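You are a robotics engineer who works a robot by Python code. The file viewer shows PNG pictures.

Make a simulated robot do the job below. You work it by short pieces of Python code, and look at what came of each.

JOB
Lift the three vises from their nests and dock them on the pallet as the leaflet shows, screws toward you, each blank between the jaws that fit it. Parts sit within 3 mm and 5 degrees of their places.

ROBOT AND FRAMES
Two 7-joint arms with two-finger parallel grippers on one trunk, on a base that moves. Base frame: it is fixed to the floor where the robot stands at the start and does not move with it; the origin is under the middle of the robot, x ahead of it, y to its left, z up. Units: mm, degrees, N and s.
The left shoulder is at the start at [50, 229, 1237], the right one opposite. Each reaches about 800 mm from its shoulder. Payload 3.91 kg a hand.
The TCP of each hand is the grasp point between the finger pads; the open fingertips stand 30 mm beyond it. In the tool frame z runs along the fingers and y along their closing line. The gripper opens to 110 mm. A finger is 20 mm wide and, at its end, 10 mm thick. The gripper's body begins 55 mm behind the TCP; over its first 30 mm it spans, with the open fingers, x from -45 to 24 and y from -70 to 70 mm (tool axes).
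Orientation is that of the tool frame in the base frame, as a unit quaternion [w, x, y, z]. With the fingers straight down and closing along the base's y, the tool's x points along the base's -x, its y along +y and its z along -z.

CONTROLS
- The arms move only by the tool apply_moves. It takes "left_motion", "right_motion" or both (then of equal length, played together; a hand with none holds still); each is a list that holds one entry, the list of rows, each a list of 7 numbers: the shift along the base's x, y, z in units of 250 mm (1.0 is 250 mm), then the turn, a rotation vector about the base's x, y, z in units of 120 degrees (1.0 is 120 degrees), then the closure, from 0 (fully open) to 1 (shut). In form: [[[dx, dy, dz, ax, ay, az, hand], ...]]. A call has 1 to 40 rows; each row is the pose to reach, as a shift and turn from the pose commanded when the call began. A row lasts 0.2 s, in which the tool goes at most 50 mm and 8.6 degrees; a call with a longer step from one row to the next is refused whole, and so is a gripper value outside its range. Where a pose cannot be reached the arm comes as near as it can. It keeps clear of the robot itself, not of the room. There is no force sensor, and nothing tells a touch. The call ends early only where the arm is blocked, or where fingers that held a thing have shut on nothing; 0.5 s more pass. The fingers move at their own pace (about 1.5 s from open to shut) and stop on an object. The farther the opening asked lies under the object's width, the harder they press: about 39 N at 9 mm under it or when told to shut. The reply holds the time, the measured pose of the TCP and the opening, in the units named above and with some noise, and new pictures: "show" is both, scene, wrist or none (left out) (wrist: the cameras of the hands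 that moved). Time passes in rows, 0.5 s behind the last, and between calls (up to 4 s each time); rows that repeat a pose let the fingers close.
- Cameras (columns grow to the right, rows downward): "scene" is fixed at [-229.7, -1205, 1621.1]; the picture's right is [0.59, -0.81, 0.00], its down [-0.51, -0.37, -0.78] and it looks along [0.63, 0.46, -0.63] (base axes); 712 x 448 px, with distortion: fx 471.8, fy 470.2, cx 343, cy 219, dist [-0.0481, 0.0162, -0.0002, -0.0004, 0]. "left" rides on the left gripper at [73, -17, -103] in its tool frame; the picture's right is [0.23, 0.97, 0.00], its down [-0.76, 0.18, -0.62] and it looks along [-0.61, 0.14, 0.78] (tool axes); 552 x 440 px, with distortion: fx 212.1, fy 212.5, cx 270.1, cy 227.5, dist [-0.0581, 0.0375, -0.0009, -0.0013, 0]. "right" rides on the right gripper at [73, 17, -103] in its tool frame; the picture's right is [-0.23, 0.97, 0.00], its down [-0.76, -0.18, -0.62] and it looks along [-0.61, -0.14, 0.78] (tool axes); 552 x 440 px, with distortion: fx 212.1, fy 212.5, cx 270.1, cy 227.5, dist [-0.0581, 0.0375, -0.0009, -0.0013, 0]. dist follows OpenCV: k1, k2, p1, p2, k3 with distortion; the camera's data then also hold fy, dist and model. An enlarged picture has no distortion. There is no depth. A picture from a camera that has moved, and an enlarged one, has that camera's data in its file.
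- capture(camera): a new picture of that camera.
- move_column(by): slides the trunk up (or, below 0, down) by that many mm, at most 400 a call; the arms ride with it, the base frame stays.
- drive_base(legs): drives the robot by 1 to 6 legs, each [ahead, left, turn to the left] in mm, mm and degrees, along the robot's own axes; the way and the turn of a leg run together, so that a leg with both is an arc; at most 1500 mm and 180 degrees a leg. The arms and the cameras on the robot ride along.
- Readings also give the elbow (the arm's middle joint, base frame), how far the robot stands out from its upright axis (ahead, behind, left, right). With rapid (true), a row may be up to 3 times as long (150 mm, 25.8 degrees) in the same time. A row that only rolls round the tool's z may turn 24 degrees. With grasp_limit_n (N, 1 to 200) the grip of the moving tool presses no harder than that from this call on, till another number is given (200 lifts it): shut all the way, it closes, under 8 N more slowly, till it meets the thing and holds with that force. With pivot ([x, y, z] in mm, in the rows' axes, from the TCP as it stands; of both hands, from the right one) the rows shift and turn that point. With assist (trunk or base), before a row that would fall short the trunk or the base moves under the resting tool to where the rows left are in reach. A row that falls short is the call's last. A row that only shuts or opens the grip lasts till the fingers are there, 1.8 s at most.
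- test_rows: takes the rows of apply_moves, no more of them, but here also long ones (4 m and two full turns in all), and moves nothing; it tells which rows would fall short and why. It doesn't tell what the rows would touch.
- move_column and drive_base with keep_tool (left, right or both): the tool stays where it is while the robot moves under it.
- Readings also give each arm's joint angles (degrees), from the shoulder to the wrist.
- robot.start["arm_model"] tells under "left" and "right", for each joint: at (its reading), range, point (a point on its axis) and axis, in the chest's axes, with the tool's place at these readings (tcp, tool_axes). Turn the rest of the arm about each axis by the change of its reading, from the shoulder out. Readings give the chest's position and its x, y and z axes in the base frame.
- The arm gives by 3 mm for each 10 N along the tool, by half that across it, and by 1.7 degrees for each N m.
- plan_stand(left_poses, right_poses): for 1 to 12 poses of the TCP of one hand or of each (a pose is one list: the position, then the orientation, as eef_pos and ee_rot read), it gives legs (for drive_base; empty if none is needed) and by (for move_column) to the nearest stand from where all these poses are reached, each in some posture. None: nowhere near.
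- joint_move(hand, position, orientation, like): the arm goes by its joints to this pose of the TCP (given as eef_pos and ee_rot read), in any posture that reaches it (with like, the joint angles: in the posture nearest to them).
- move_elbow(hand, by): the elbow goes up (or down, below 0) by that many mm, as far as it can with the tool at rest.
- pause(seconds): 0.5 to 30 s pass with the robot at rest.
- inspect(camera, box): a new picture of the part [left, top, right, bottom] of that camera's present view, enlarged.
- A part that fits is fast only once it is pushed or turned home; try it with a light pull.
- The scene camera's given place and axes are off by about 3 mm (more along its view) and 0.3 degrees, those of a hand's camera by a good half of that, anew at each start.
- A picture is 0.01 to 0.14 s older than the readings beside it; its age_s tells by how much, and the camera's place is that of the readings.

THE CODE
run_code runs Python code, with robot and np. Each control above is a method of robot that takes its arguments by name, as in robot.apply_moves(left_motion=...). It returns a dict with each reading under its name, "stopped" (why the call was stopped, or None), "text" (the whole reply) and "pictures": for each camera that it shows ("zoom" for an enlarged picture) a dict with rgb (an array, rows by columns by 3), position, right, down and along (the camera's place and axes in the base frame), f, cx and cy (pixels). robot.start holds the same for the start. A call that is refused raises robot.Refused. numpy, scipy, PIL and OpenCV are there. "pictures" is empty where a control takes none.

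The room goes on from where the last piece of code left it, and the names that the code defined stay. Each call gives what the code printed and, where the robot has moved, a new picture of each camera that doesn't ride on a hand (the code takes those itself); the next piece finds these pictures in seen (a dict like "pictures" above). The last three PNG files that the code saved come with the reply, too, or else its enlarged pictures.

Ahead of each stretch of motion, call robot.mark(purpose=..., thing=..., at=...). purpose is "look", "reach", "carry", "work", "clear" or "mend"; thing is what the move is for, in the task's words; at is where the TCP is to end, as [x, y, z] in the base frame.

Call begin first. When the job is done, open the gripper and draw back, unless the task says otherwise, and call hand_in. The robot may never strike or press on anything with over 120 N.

Request:
begin()

```text
The code runs in /workdir/runs/start0.
clock: 0.0
left_eef_pos: [352.6, -12.8, 1161.5]
left_ee_rot: [0.001, -0.001, 1.0, 0.0]
left_width: 109.9
left_joint angles: [109.4, 14.5, -88.6, 104.8, -70.2, 91.2, -89.2]
left_elbow: [337.5, 288.0, 1340.0]
right_eef_pos: [243.2, -338.0, 1205.3]
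right_ee_rot: [-0.001, 0.0, 1.0, 0.0]
right_width: 109.9
right_joint angles: [31.8, 107.1, -0.2, 134.6, -56.1, 101.4, -136.9]
right_elbow: [16.6, -522.4, 1320.6]
trunk travel left (down, up): [-457.0, 46.0]
robot x, y, heading: [-3.4, -4.6, -0.0]
stands out: [408.0, 295.0, 336.0, 597.0]
chest position: [0.7, -0.0, 1237.4]
chest axes: [[1.0, 0.0, 0.0], [0.0, 1.0, 0.0], [0.0, 0.0, 1.0]]
at 0 s; pictures: scene
```

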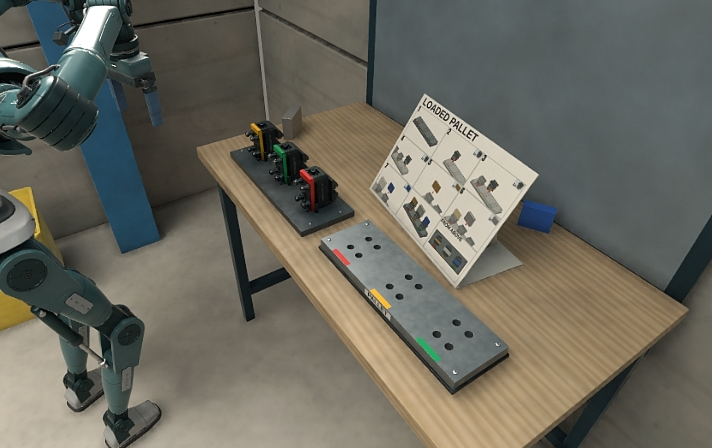

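```python
from PIL import Image
def sv(p,name,scale=1):
    im=Image.fromarray(np.asarray(p['rgb']).astype('uint8'))
    if scale!=1: im=im.resize((int(im.width*scale),int(im.height*scale)),Image.LANCZOS)
    im.save(name)
r=robot.inspect(camera='scene',box=[360,85,550,295]); sv(r['pictures']['zoom'],'a.png'); print(r['text']); print({k:(v if k!='rgb' else v.shape) for k,v in r['pictures']['zoom'].items()})
r=robot.inspect(camera='scene',box=[215,95,375,245]); sv(r['pictures']['zoom'],'b.png')
r=robot.inspect(camera='scene',box=[305,205,525,405]); sv(r['pictures']['zoom'],'c.png')
print(robot.start.keys()); print(robot.start['arm_model'])
```

```text
2.11 times; it has an f, cx and cy of its own
{'position': array([ -229.7, -1205. ,  1621.1]), 'right': array([ 0.5896, -0.8077,  0.    ]), 'down': array([-0.5051, -0.3687, -0.7803]), 'along': array([ 0.6303,  0.4601, -0.6254]), 'f': 993.8, 'cx': 117.1, 'cy': 286.6, 'age_s': 0.094, 'rgb': (449, 712, 3)}
dict_keys(['stopped', 'text', 'clock', 'left_eef_pos', 'left_ee_rot', 'left_width', 'left_joint angles', 'left_elbow', 'right_eef_pos', 'right_ee_rot', 'right_width', 'right_joint angles', 'right_elbow', 'trunk travel left (down, up)', 'robot x, y, heading', 'stands out', 'chest position', 'chest axes', 'pictures', 'arm_model'])
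{'left': {'at': [109.44, 14.51, -88.58, 104.84, -70.21, 91.15, -89.17], 'range': [[-66.0, 170.0], [-23.0, 147.0], [-147.0, 147.0], [2.0, 144.0], [-164.0, 164.0], [-115.0, 115.0], [-172.0, 172.0]], 'point': [[50.0, 164.6, 0.0], [50.0, 229.0, 0.0], [134.9, 252.3, 30.0], [337.6, 287.3, 102.0], [355.1, 191.2, 110.8], [352.3, -12.7, 115.0], [352.3, -12.7, 60.0]], 'axis': [[0.0, -1.0, 0.0], [-0.3328, 0.0, 0.943], [-0.9129, -0.2506, -0.3221], [0.3385, -0.024, -0.9407], [0.0135, 0.9997, -0.0206], [0.9999, -0.0135, 0.0002], [-0.0002, 0.0005, 1.0]], 'slides': [False, False, False, False, False, False, False], 'tcp': [352.4, -12.8, -75.0], 'tool_axes': [[-1.0, -0.0011, -0.0002], [-0.0011, 1.0, -0.0005], [0.0002, -0.0005, -1.0]]}, 'right': {'at': [31.75, 107.13, -0.17, 134.57, -56.13, 101.44, -136.89], 'range': [[-66.0, 170.0], [-23.0, 147.0], [-147.0, 147.0], [2.0, 144.0], [-164.0, 164.0], [-115.0, 115.0], [-172.0, 172.0]], 'point': [[50.0, -164.6, 0.0], [50.0, -229.0, 0.0], [35.6, -317.9, 23.3], [19.0, -525.3, 88.1], [97.4, -474.6, 118.0], [243.4, -337.9, 158.3], [243.4, -337.9, 103.3]], 'axis': [[0.0, -1.0, 0.0], [-0.8503, 0.0, -0.5263], [-0.155, -0.9557, 0.2504], [-0.5004, 0.2945, 0.8142], [0.7156, 0.67, 0.1974], [-0.6835, 0.7299, 0.0004], [-0.001, -0.0004, -1.0]], 'slides': [False, False, False, False, False, False, False], 'tcp': [243.2, -338.0, -31.7], 'tool_axes': [[-1.0, -0.0001, 0.001], [-0.0001, 1.0, -0.0004], [-0.001, -0.0004, -1.0]]}}
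at 0 s; pictures: a.png, b.png, c.png
```

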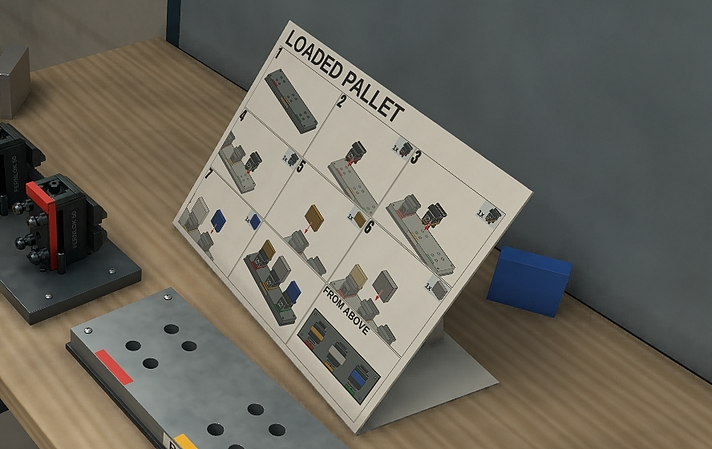

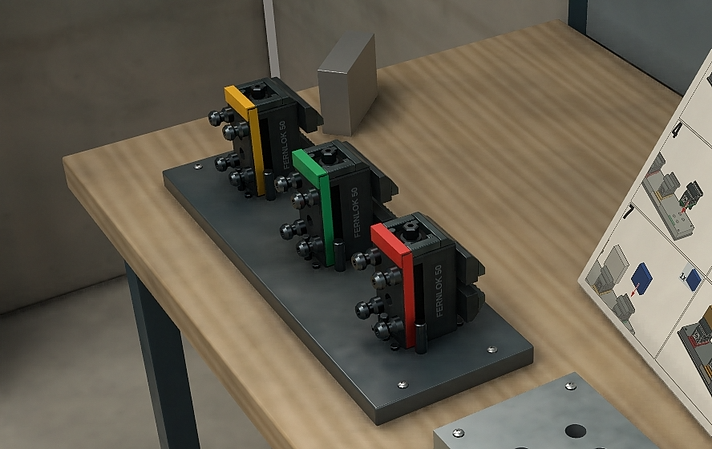

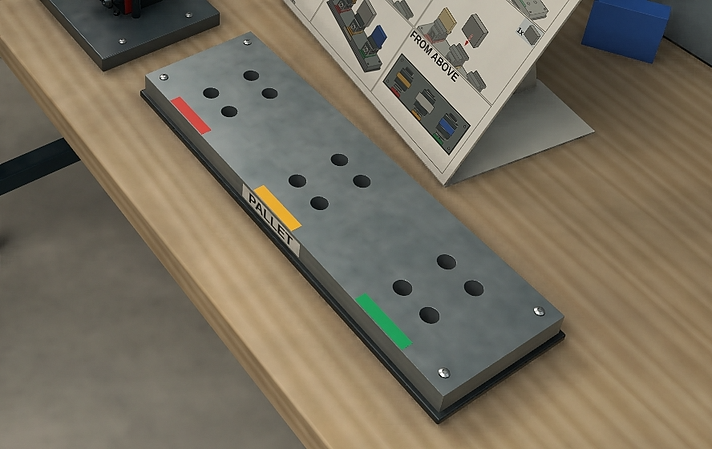

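```python
import cv2
np.set_printoptions(precision=2,suppress=True,linewidth=150)
S=robot.start['pictures']['scene']
print({k:(v if k!='rgb' else v.shape) for k,v in S.items()})
def Kd(p):
    K=np.array([[p['f'],0,p['cx']],[0,p.get('fy',p['f']),p['cy']],[0,0,1.]])
    d=np.array(p.get('dist',[0,0,0,0,0]),float)
    return K,d
def Rm(p): return np.array([p['right'],p['down'],p['along']],float)
def proj(p,X):
    X=np.asarray(X,float).reshape(-1,3)
    c=(X-p['position'])@Rm(p).T
    K,d=Kd(p)
    x=c[:,0]/c[:,2]; y=c[:,1]/c[:,2]; r2=x*x+y*y
    k=1+d[0]*r2+d[1]*r2*r2+d[4]*r2**3
    xd=x*k+2*d[2]*x*y+d[3]*(r2+2*x*x); yd=y*k+d[2]*(r2+2*y*y)+2*d[3]*x*y
    return np.c_[K[0,0]*xd+K[0,2],K[1,1]*yd+K[1,2]]
def ray(p,uv):
    K,d=Kd(p)
    uv=np.asarray(uv,float).reshape(-1,1,2)
    n=cv2.undistortPoints(uv,K,d).reshape(-1,2)
    v=np.c_[n,np.ones(len(n))]@Rm(p)
    return v/np.linalg.norm(v,axis=1,keepdims=True)
def onz(p,uv,z):
    v=ray(p,uv); o=np.array(p['position'],float)
    return o+v*((z-o[2])/v[:,2])[:,None]
def zoom(cam,box,name=None,scale=1):
    p=robot.inspect(camera=cam,box=[int(round(b)) for b in box])['pictures']['zoom']
    if name: sv(p,name,scale)
    return p
tiles=[]
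for x in (365,440):
    for y in (88,150,215):
        tiles.append(zoom('scene',[x,y,x+118,y+75]))
print([t['f'] for t in tiles])
# leaflet corners in the scene picture
cs=np.array([[425.5,93.5],[538,174.5],[457,288],[370.5,188]])
n=ray(S,cs)@Rm(S).T; n=n[:,:2]/n[:,2:]
W,H=1500,1200
Hm=cv2.getPerspectiveTransform(np.float32([[0,0],[W,0],[W,H],[0,H]]),np.float32(n))
out=np.zeros((H,W,3),np.uint8)
for t in tiles:
    K,_=Kd(t)
    w=cv2.warpPerspective(np.asarray(t['rgb']),K@Hm,(W,H),flags=cv2.WARP_INVERSE_MAP|cv2.INTER_CUBIC)
    m=cv2.warpPerspective(np.ones(t['rgb'].shape[:2],np.uint8),K@Hm,(W,H),flags=cv2.WARP_INVERSE_MAP|cv2.INTER_NEAREST)
    m=cv2.erode(m,np.ones((9,9),np.uint8))
    out[m>0]=w[m>0]
Image.fromarray(out).save('leaf.png')
```

```text
{'position': array([ -229.7, -1205. ,  1621.1]), 'right': array([ 0.59, -0.81,  0.  ]), 'down': array([-0.51, -0.37, -0.78]), 'along': array([ 0.63,  0.46, -0.63]), 'f': 471.8, 'cx': 343.0, 'cy': 219.0, 'fy': 470.2, 'dist': array([-0.05,  0.02, -0.  , -0.  ,  0.  ]), 'model': 'radial', 'age_s': 0.094, 'rgb': (448, 712, 3)}
[2777.3, 2802.5, 2799.4, 2758.6, 2783.5, 2783.5]
at 0 s; pictures: leaf.png
```

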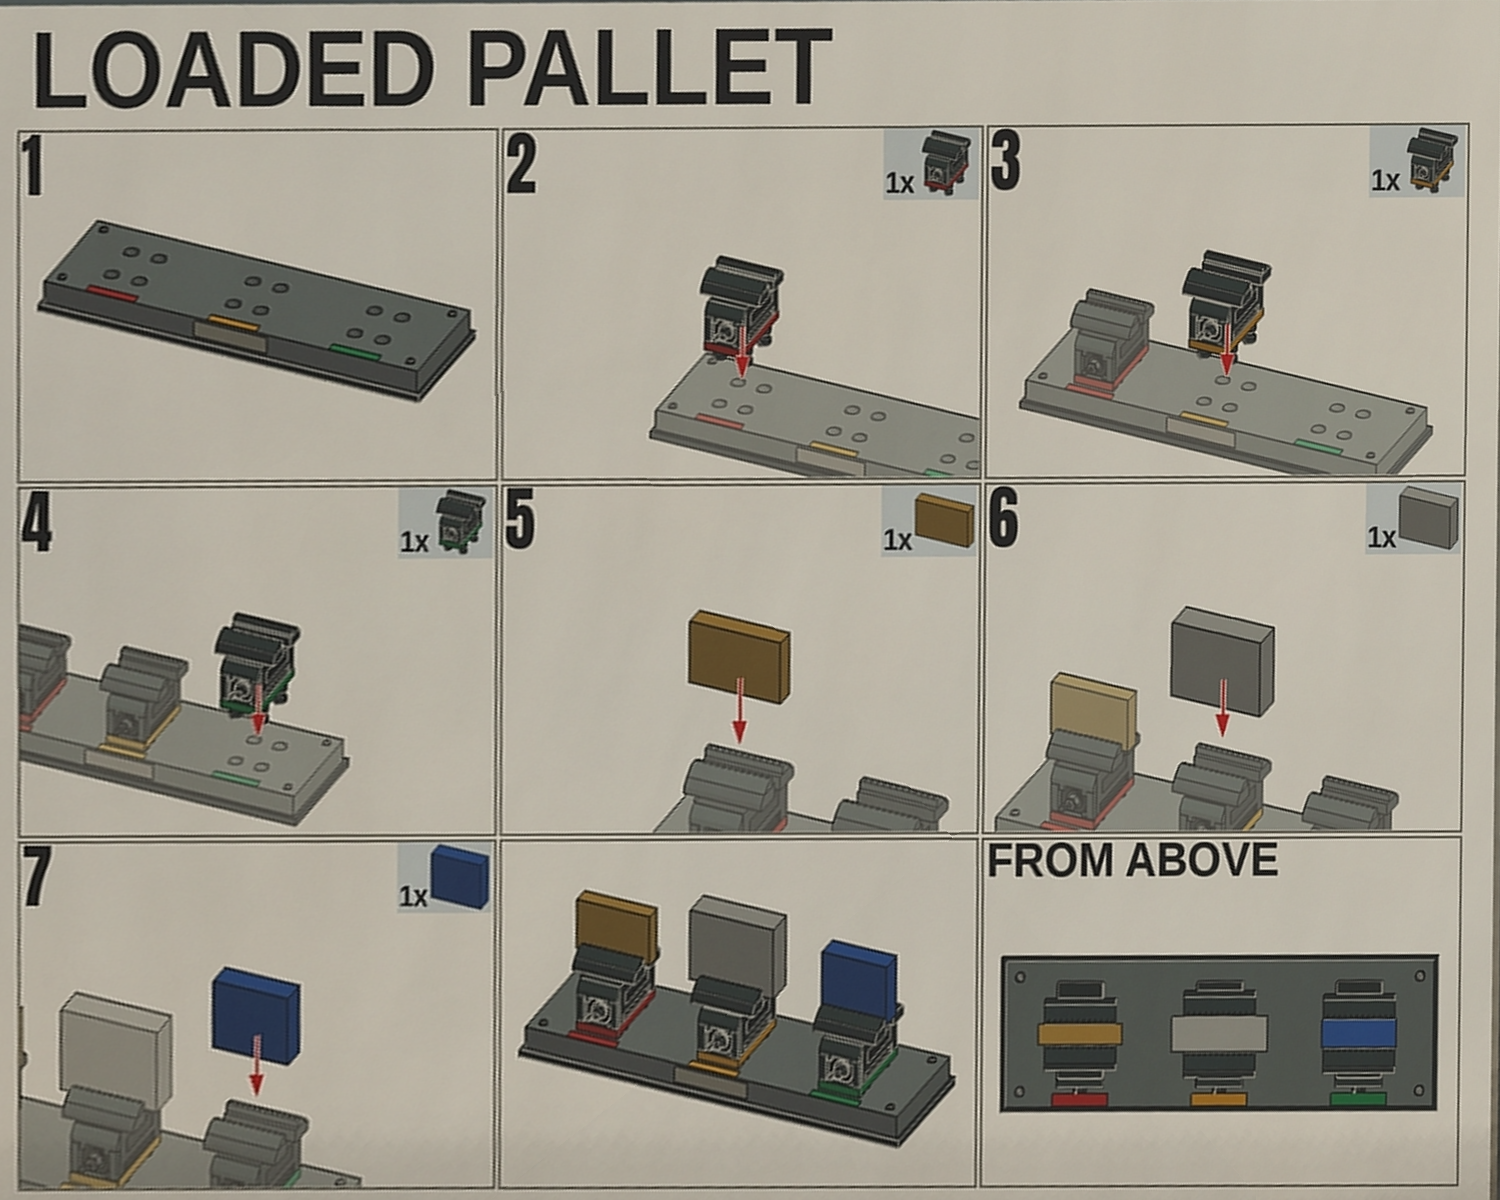

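```python
L0=robot.capture(camera='left')['pictures']['left']; R0=robot.capture(camera='right')['pictures']['right']
sv(L0,'a.png',2); sv(R0,'b.png',2)
for p in (L0,R0): print({k:(v if k!='rgb' else v.shape) for k,v in p.items()})
Zr=zoom('scene',[270,155,365,225],'c.png',2)
```

```text
{'position': array([ 279.8,  -29.5, 1265.1]), 'right': array([-0.23,  0.97, -0.  ]), 'down': array([0.76, 0.18, 0.62]), 'along': array([ 0.61,  0.14, -0.78]), 'f': 212.1, 'cx': 270.1, 'cy': 227.5, 'fy': 212.5, 'dist': array([-0.06,  0.04, -0.  , -0.  ,  0.  ]), 'model': 'radial', 'age_s': 0.102, 'rgb': (440, 552, 3)}
{'position': array([ 170.3, -321.6, 1308.4]), 'right': array([ 0.23,  0.97, -0.  ]), 'down': array([ 0.76, -0.18,  0.62]), 'along': array([ 0.61, -0.14, -0.78]), 'f': 212.1, 'cx': 270.1, 'cy': 227.5, 'fy': 212.5, 'dist': array([-0.06,  0.04, -0.  , -0.  ,  0.  ]), 'model': 'radial', 'age_s': 0.094, 'rgb': (440, 552, 3)}
at 0 s; pictures: a.png, b.png, c.png
```

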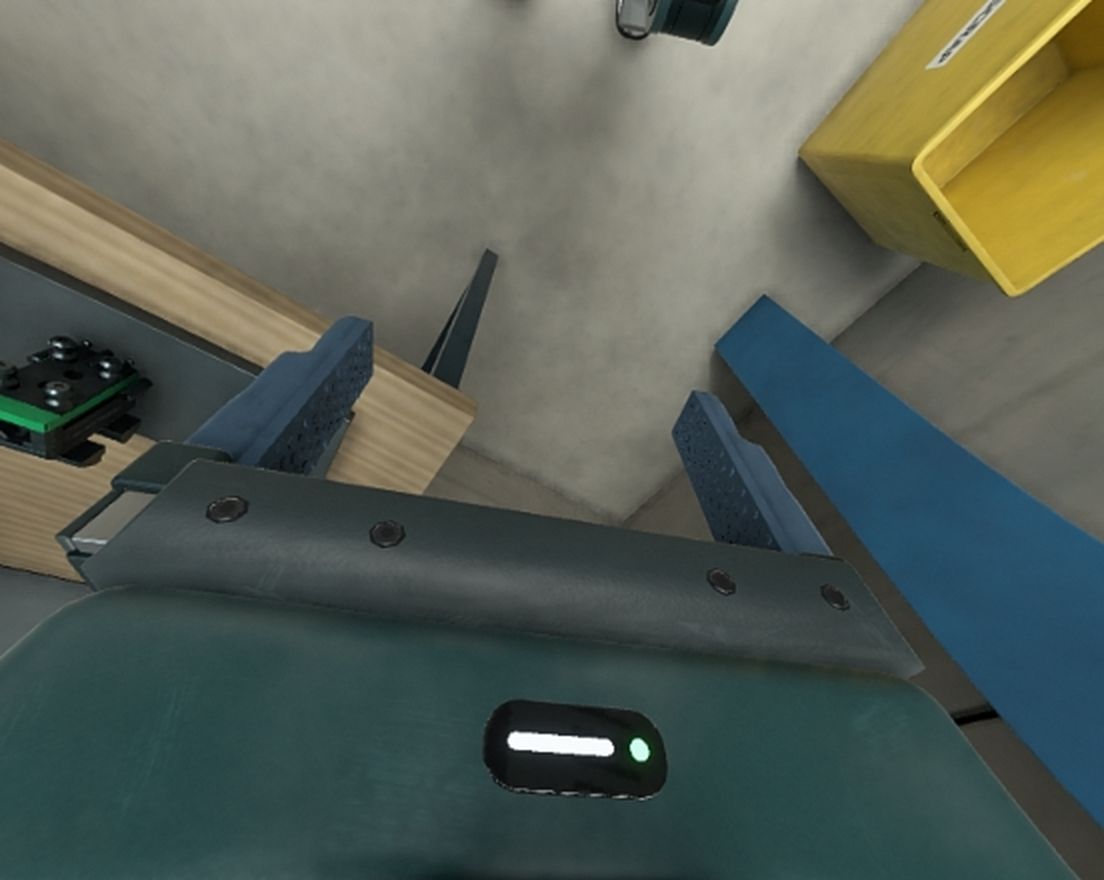

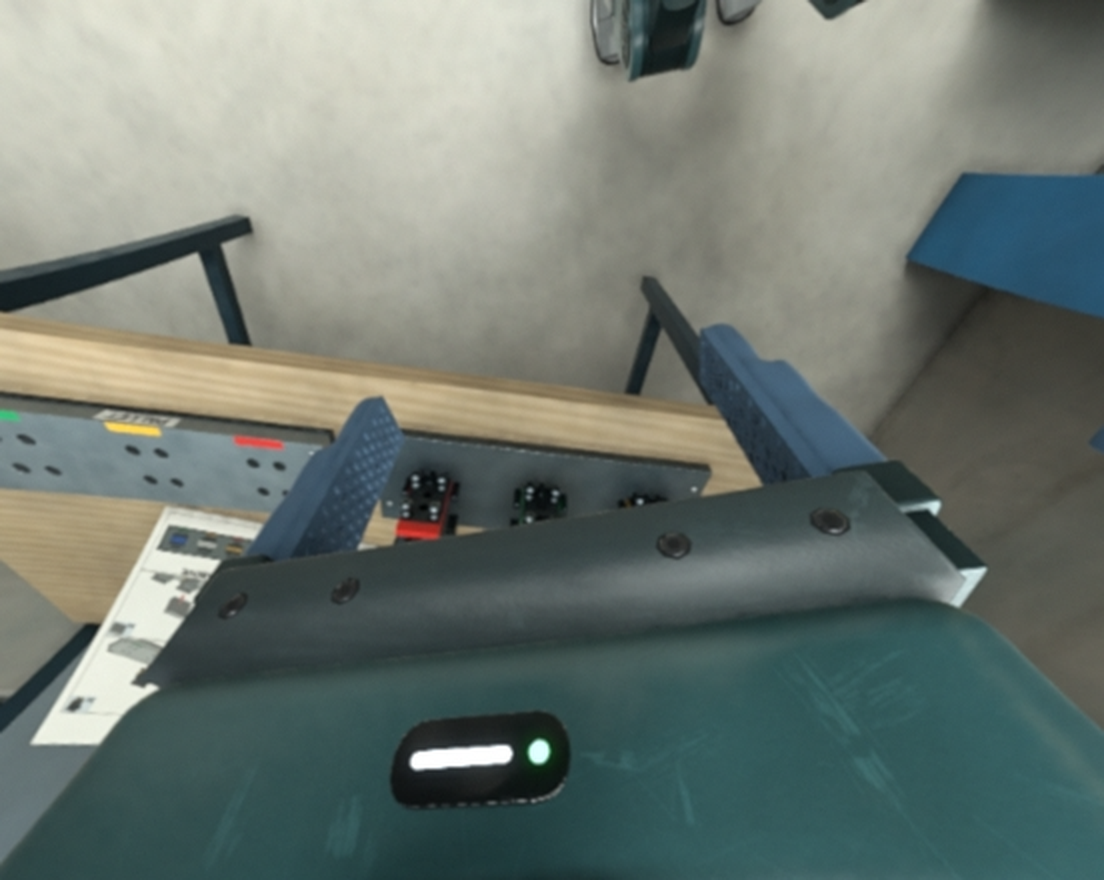

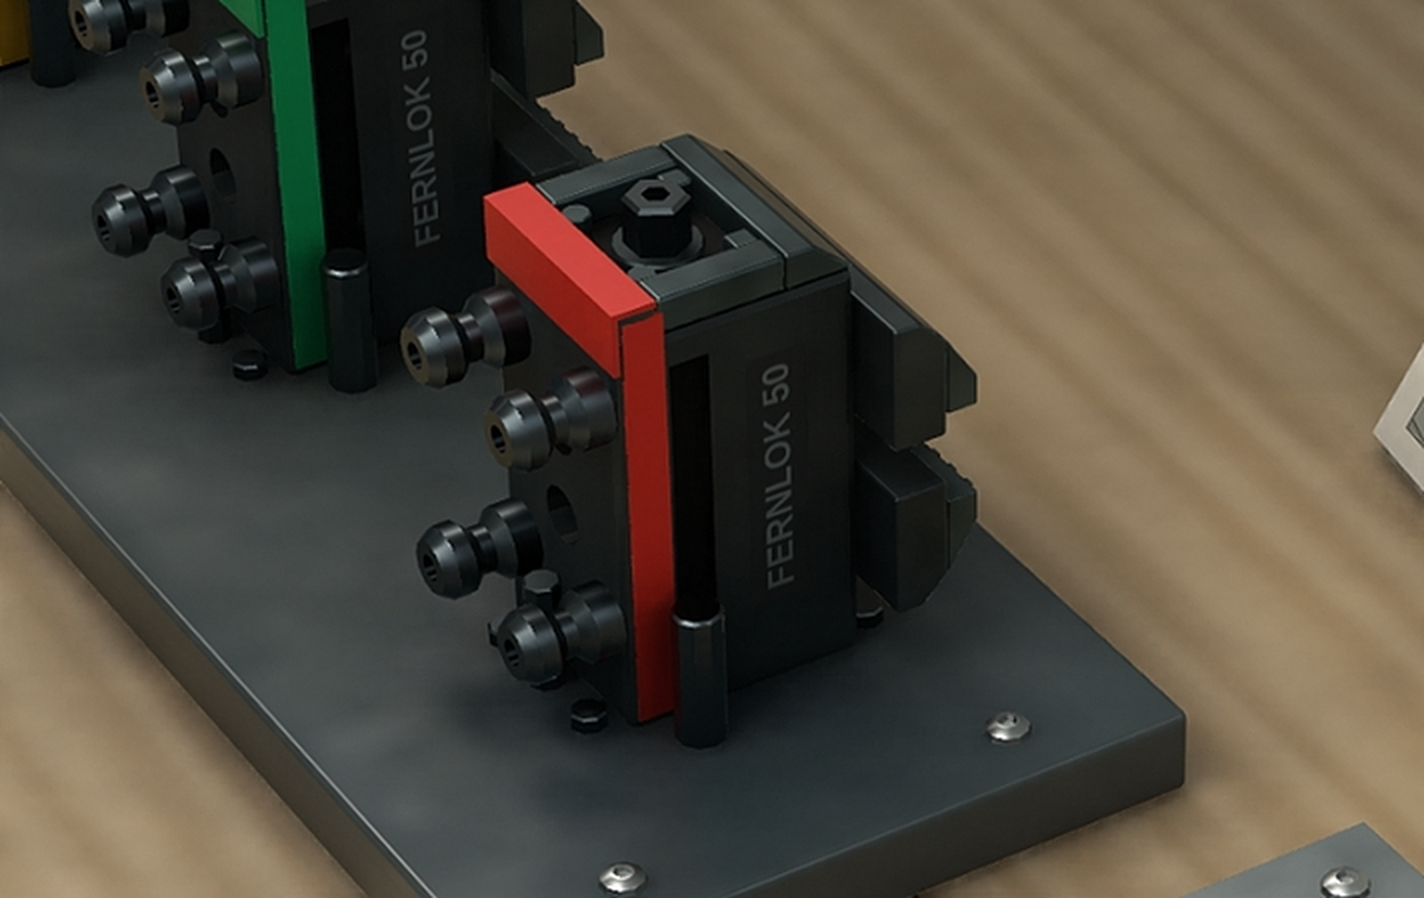

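```python
Rz1=zoom('right',[0,180,170,290],'a.png',2)
Rz2=zoom('right',[180,190,365,290],'b.png',2)
Lz1=zoom('left',[0,150,110,250],'c.png',2)
```

```text
at 0 s; pictures: a.png, b.png, c.png
```

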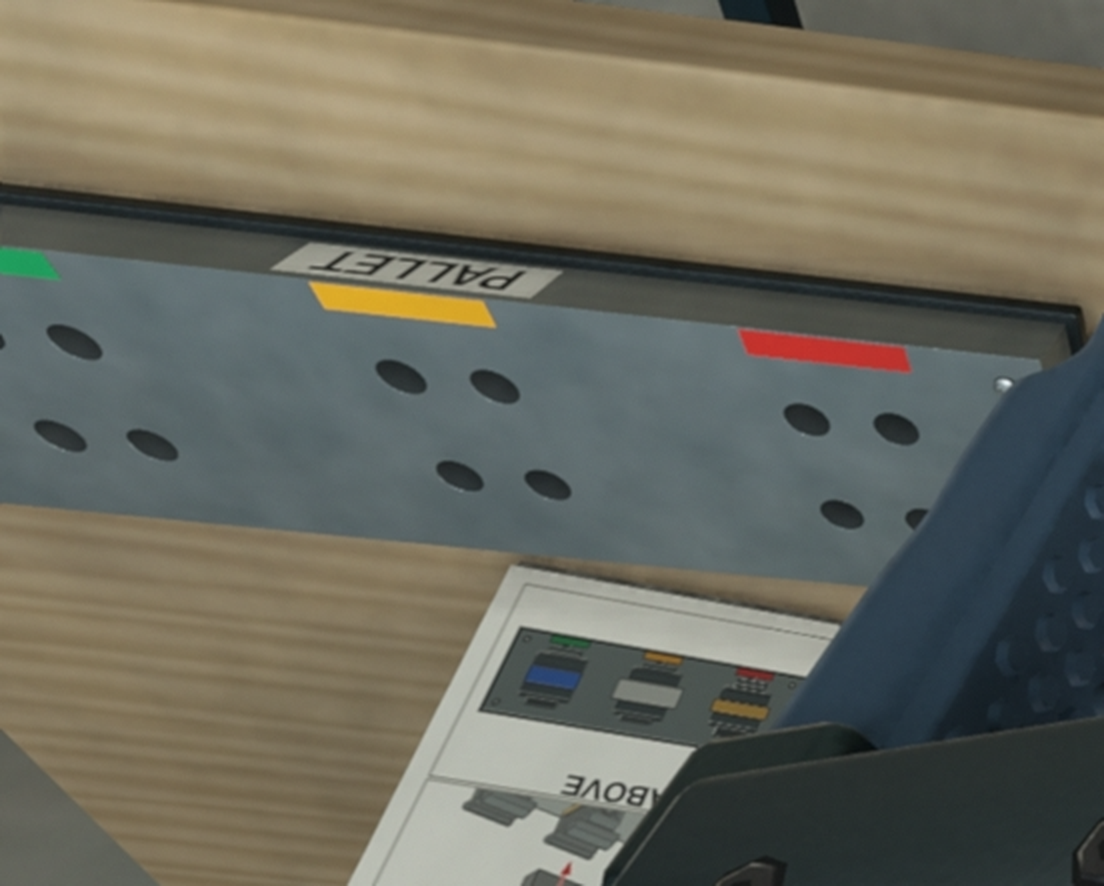

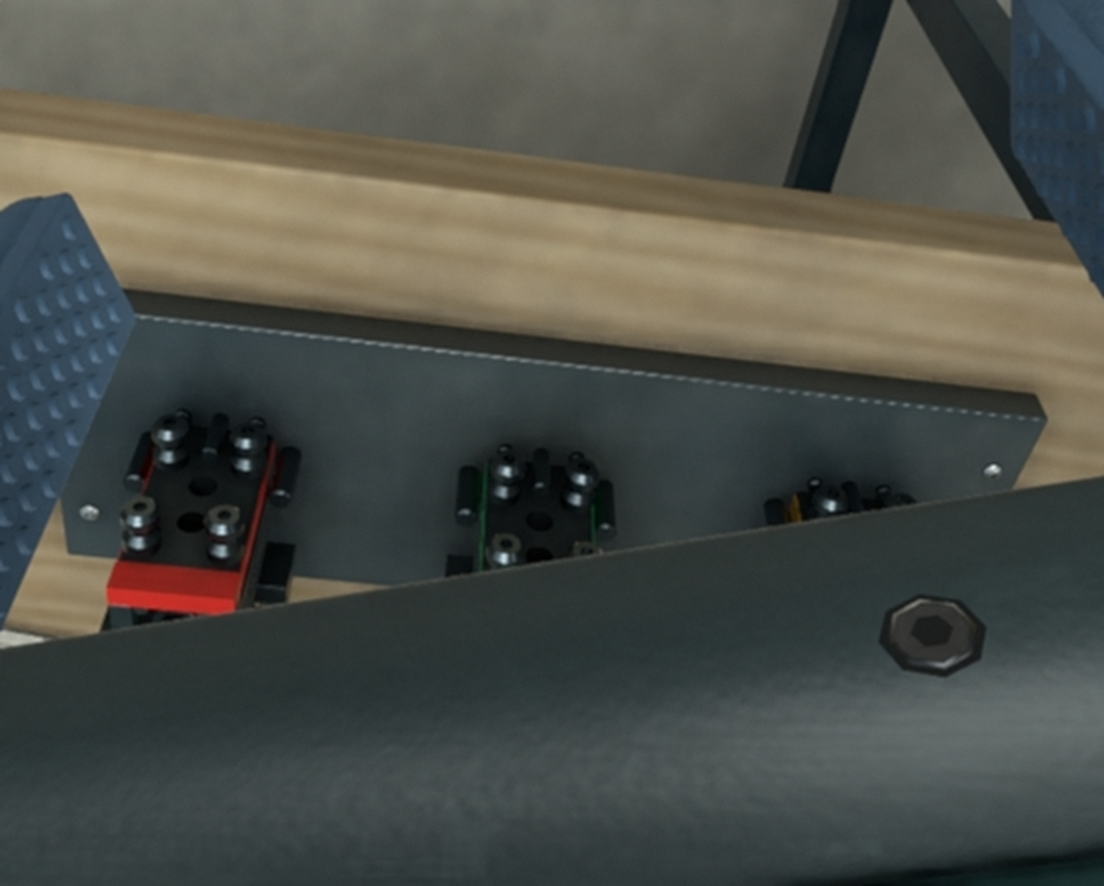

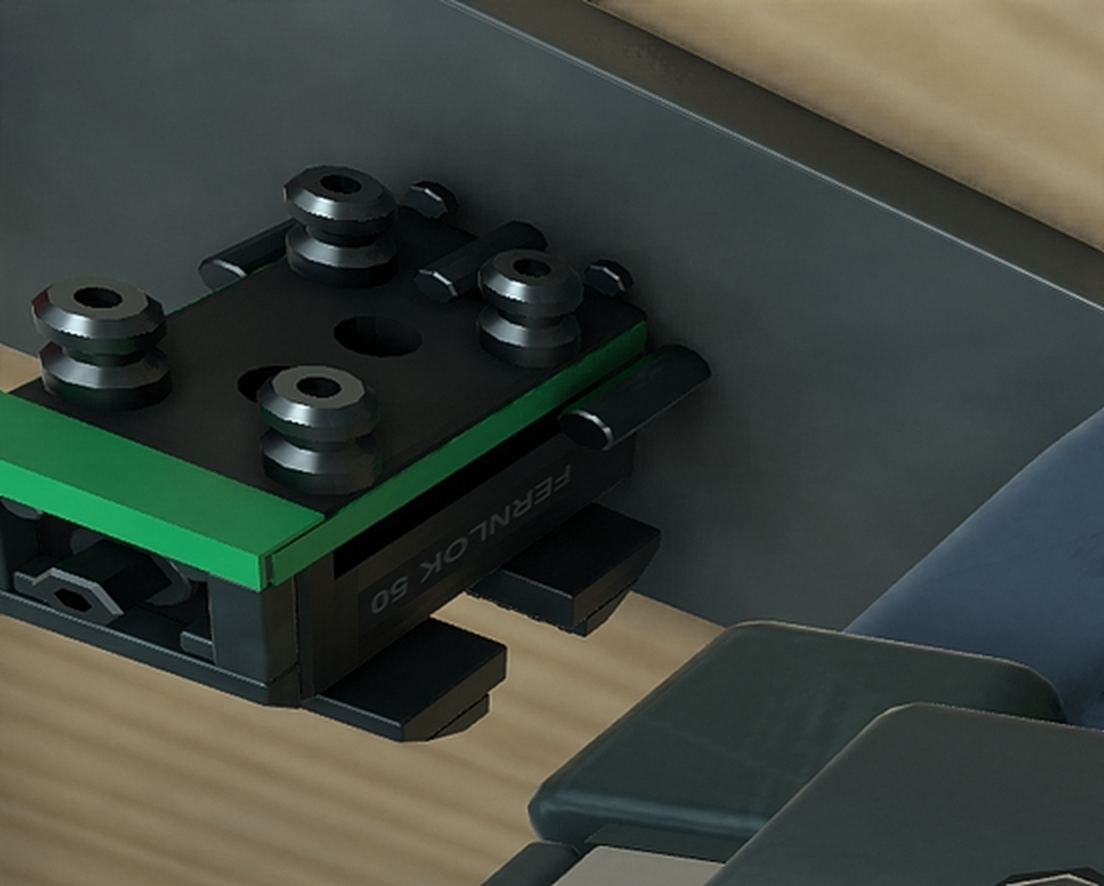

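```python
P1=zoom('scene',[305,210,423,285],'a.png',2)
P2=zoom('scene',[345,255,463,330],'b.png',2)
P3=zoom('scene',[400,305,535,400],'c.png',2)
```

```text
at 0 s; pictures: a.png, b.png, c.png
```

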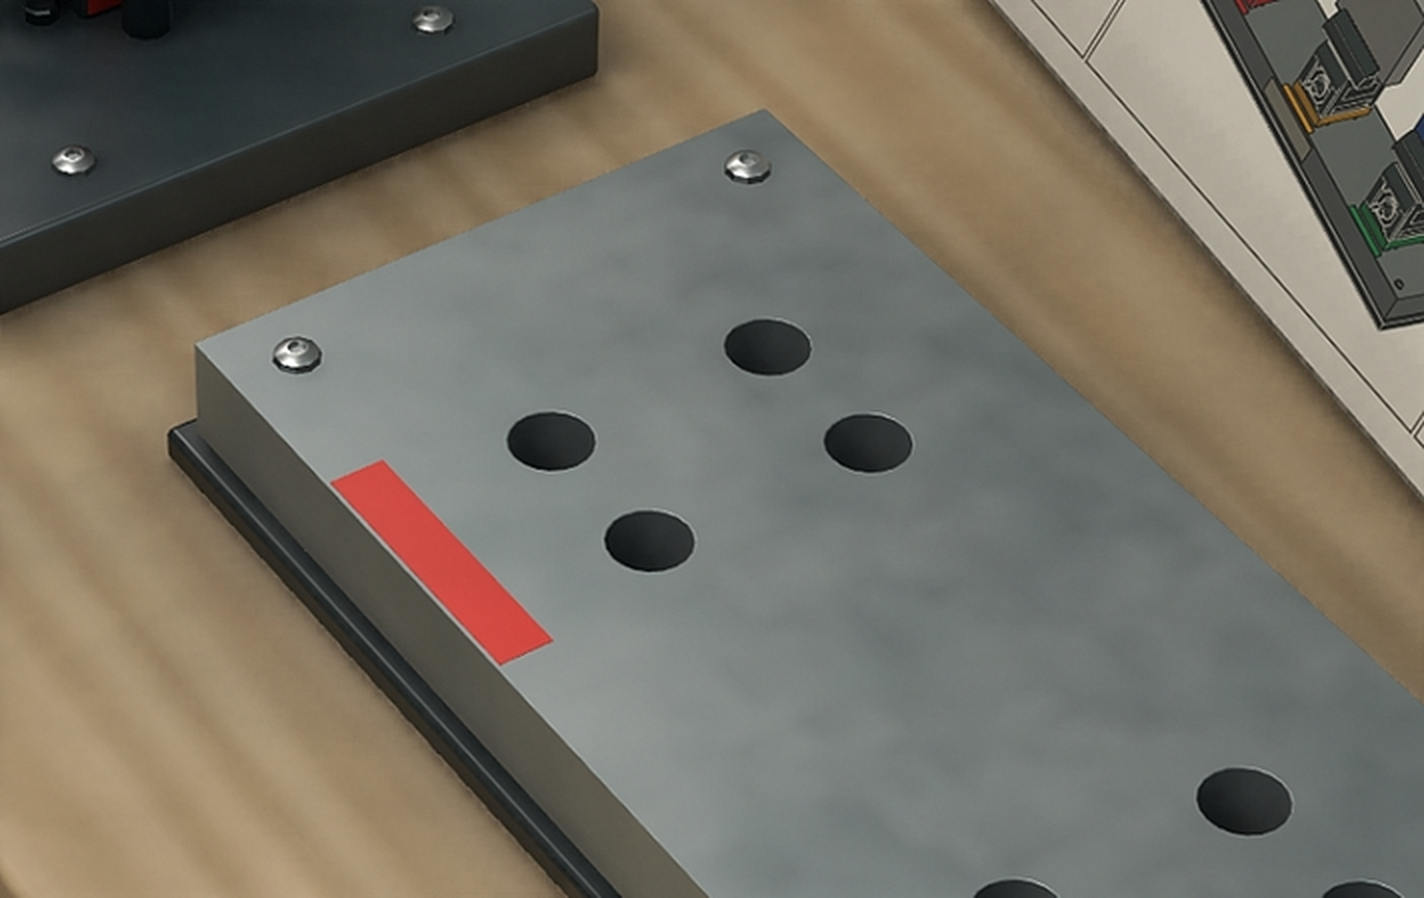

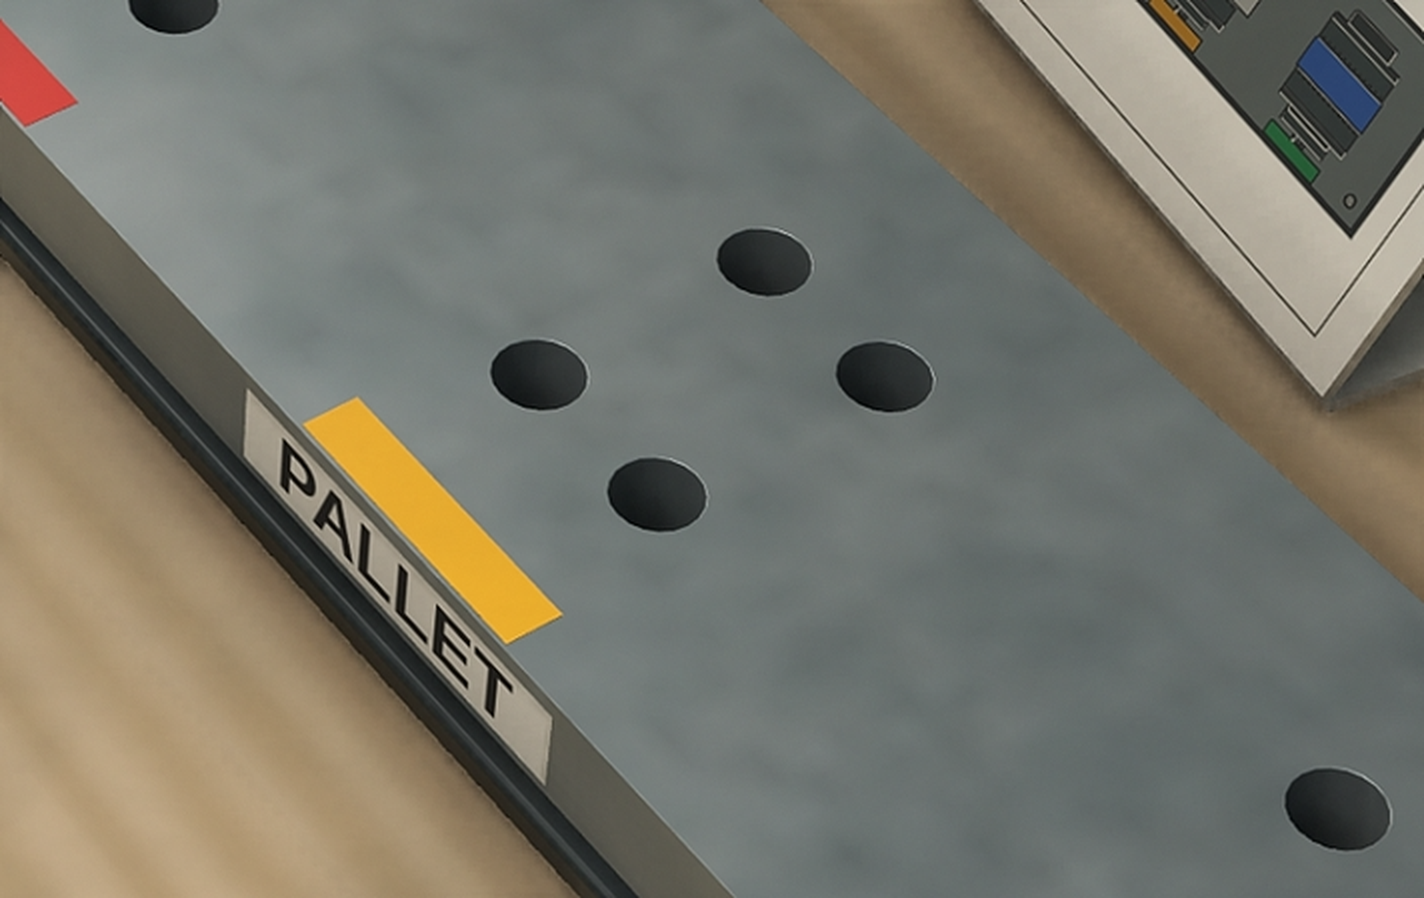

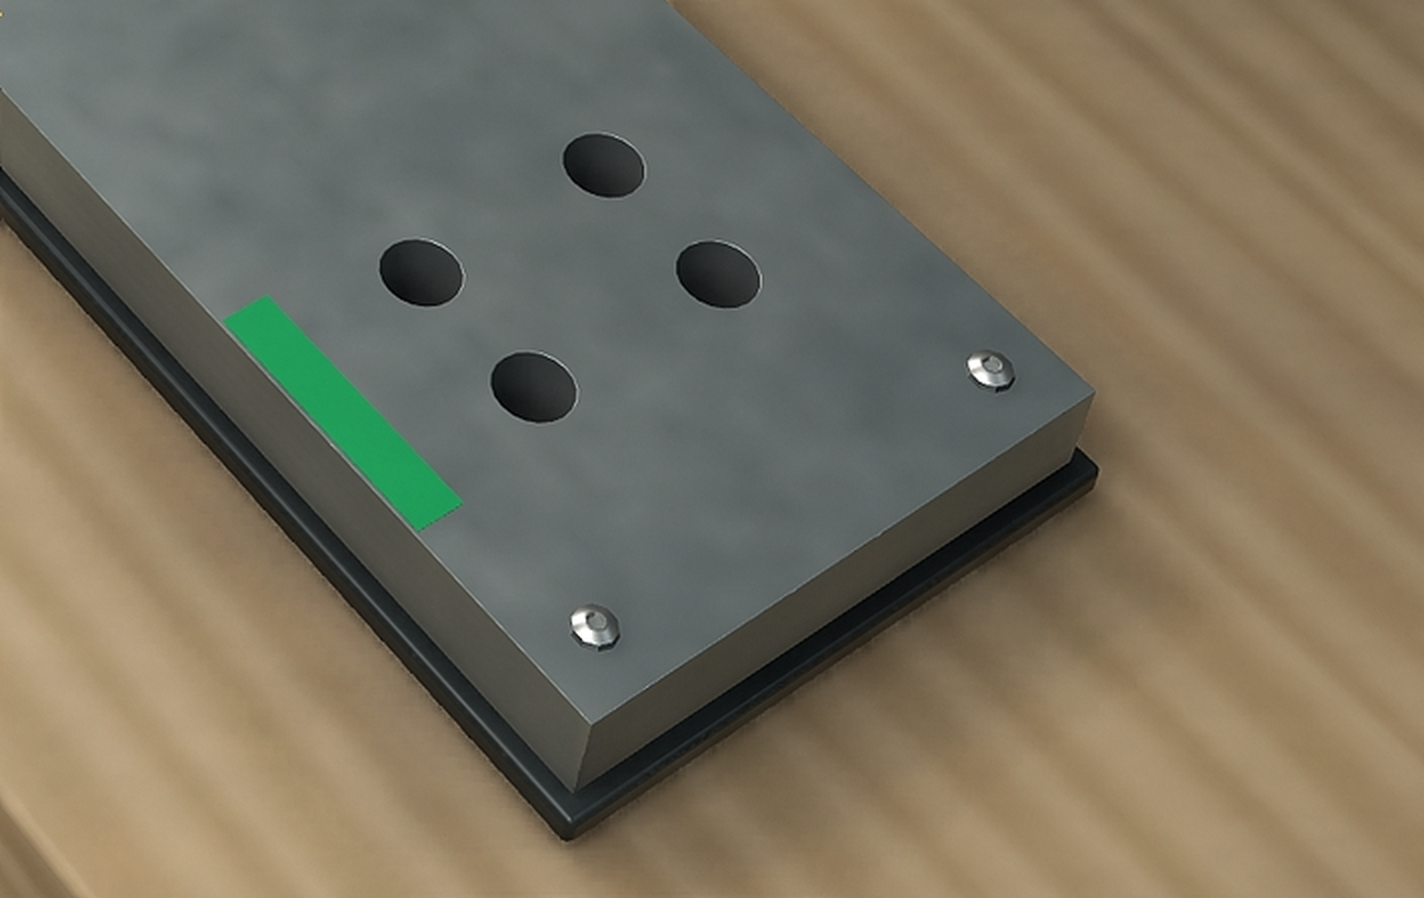

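```python
from scipy import ndimage as ndi
from scipy.spatial.transform import Rotation as Rot, Slerp
from scipy.optimize import least_squares
def u2(uv,s=2): return (np.asarray(uv,float)+0.5)/s-0.5
def tri(obs):
    A=np.zeros((3,3)); b=np.zeros(3); rs=[]
    for p,uv in obs:
        v=ray(p,uv)[0]; o=np.array(p['position'],float); M=np.eye(3)-np.outer(v,v); A+=M; b+=M@o; rs.append((M,o))
    X=np.linalg.solve(A,b)
    return X,np.array([np.linalg.norm(M@(X-o)) for M,o in rs])
def hole(p,uv,rad=40):
    g=np.asarray(p['rgb']).astype(float).mean(2)
    g4=cv2.resize(g,None,fx=4,fy=4,interpolation=cv2.INTER_CUBIC)
    u,v=((np.array(uv)+0.5)*4-0.5).round().astype(int)
    win=g4[max(0,v-4*rad):v+4*rad,max(0,u-4*rad):u+4*rad]
    bg=np.percentile(win,65); th=g4[v-4:v+4,u-4:u+4].mean()*0.35+bg*0.65
    lab,_=ndi.label(g4<th); m=ndi.binary_fill_holes(lab==lab[v,u])
    c=max(cv2.findContours(m.astype(np.uint8),cv2.RETR_EXTERNAL,cv2.CHAIN_APPROX_NONE)[0],key=len)[:,0,:]
    e=cv2.fitEllipse(c.astype(np.float32))
    return u2(e[0],4),u2(c,4)
# names: station, n(ear)/f(ar), l(eft,+y)/r(ight,-y)
sc={'Rnl':(P1,(551,441)),'Rnr':(P1,(649,541)),'Rfl':(P1,(767,347)),'Rfr':(P1,(868,443)),
'Ynl':(P2,(539,374)),'Ynr':(P2,(657,494)),'Yfl':(P2,(764,261)),'Yfr':(P2,(885,376)),
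'Gnl':(P3,(421,272)),'Gnr':(P3,(534,386)),'Gfl':(P3,(604,165)),'Gfr':(P3,(719,274))}
rc={'Rnl':(896,428),'Rnr':(806,419),'Rfr':(841,514),'Ynl':(494,386),'Ynr':(401,376),'Yfl':(547,484),'Yfr':(459,476),'Gnl':(74,342),'Gfl':(152,445),'Gfr':(60,436)}
HS={};HR={}
for k,(p,uv) in sc.items(): HS[k]=(p,)+hole(p,u2(uv))
for k,uv in rc.items(): HR[k]=(Rz1,)+hole(Rz1,u2(uv),20)
for k in rc:
    print(k,*tri([HS[k][:2],HR[k][:2]]))
zz=np.mean([tri([HS[k][:2],HR[k][:2]])[0][2] for k in rc])
for k in sc:
    c=onz(HS[k][0],HS[k][1],zz)[0]; e=onz(HS[k][0],HS[k][2],zz)
    print(k,c,2*np.linalg.norm(e-c,axis=1).mean())
Zg=zoom('scene',[232,110,350,185],'a.png',2)
Zb=zoom('scene',[480,175,598,250],'b.png',2)
Zs=zoom('scene',[232,90,350,165],'c.png',2)
```

```text
Rnl [ 437.64 -739.24  885.51] [0.32 0.32]
Rnr [ 425.58 -770.76  885.32] [0.45 0.45]
Rfr [ 473.51 -789.44  885.43] [0.42 0.42]
Ynl [ 384.38 -878.26  884.62] [0.77 0.77]
Ynr [ 372.28 -909.84  884.46] [0.88 0.88]
Yfl [ 432.31 -896.92  884.83] [0.72 0.72]
Yfr [ 420.3  -928.4   884.56] [0.85 0.85]
Gnl [  331.01 -1017.35   883.92] [1.27 1.27]
Gfl [  379.   -1035.9    884.08] [1.24 1.24]
Gfr [  366.89 -1067.47   883.92] [1.36 1.36]
Rnl [ 438.84 -738.62  884.67] 17.16549969512097
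Rnr [ 426.76 -770.27  884.67] 17.13654137745951
Rfl [ 486.92 -757.27  884.67] 17.10212605317436
Rfr [ 474.83 -788.9   884.67] 17.040721458511218
Ynl [ 385.33 -878.2   884.67] 17.110277807431874
Ynr [ 373.22 -909.85  884.67] 17.093996737126236
Yfl [ 433.42 -896.75  884.67] 17.040444267381268
Yfr [ 421.33 -928.35  884.67] 17.029524527482803
Gnl [  332.02 -1017.57   884.67] 16.991416304651302
Gnr [  319.93 -1049.18   884.67] 16.986468890245682
Gfl [  380.12 -1036.03   884.67] 16.977946785286107
Gfr [  368.02 -1067.64   884.67] 16.947802381690604
at 0 s; pictures: a.png, b.png, c.png
```

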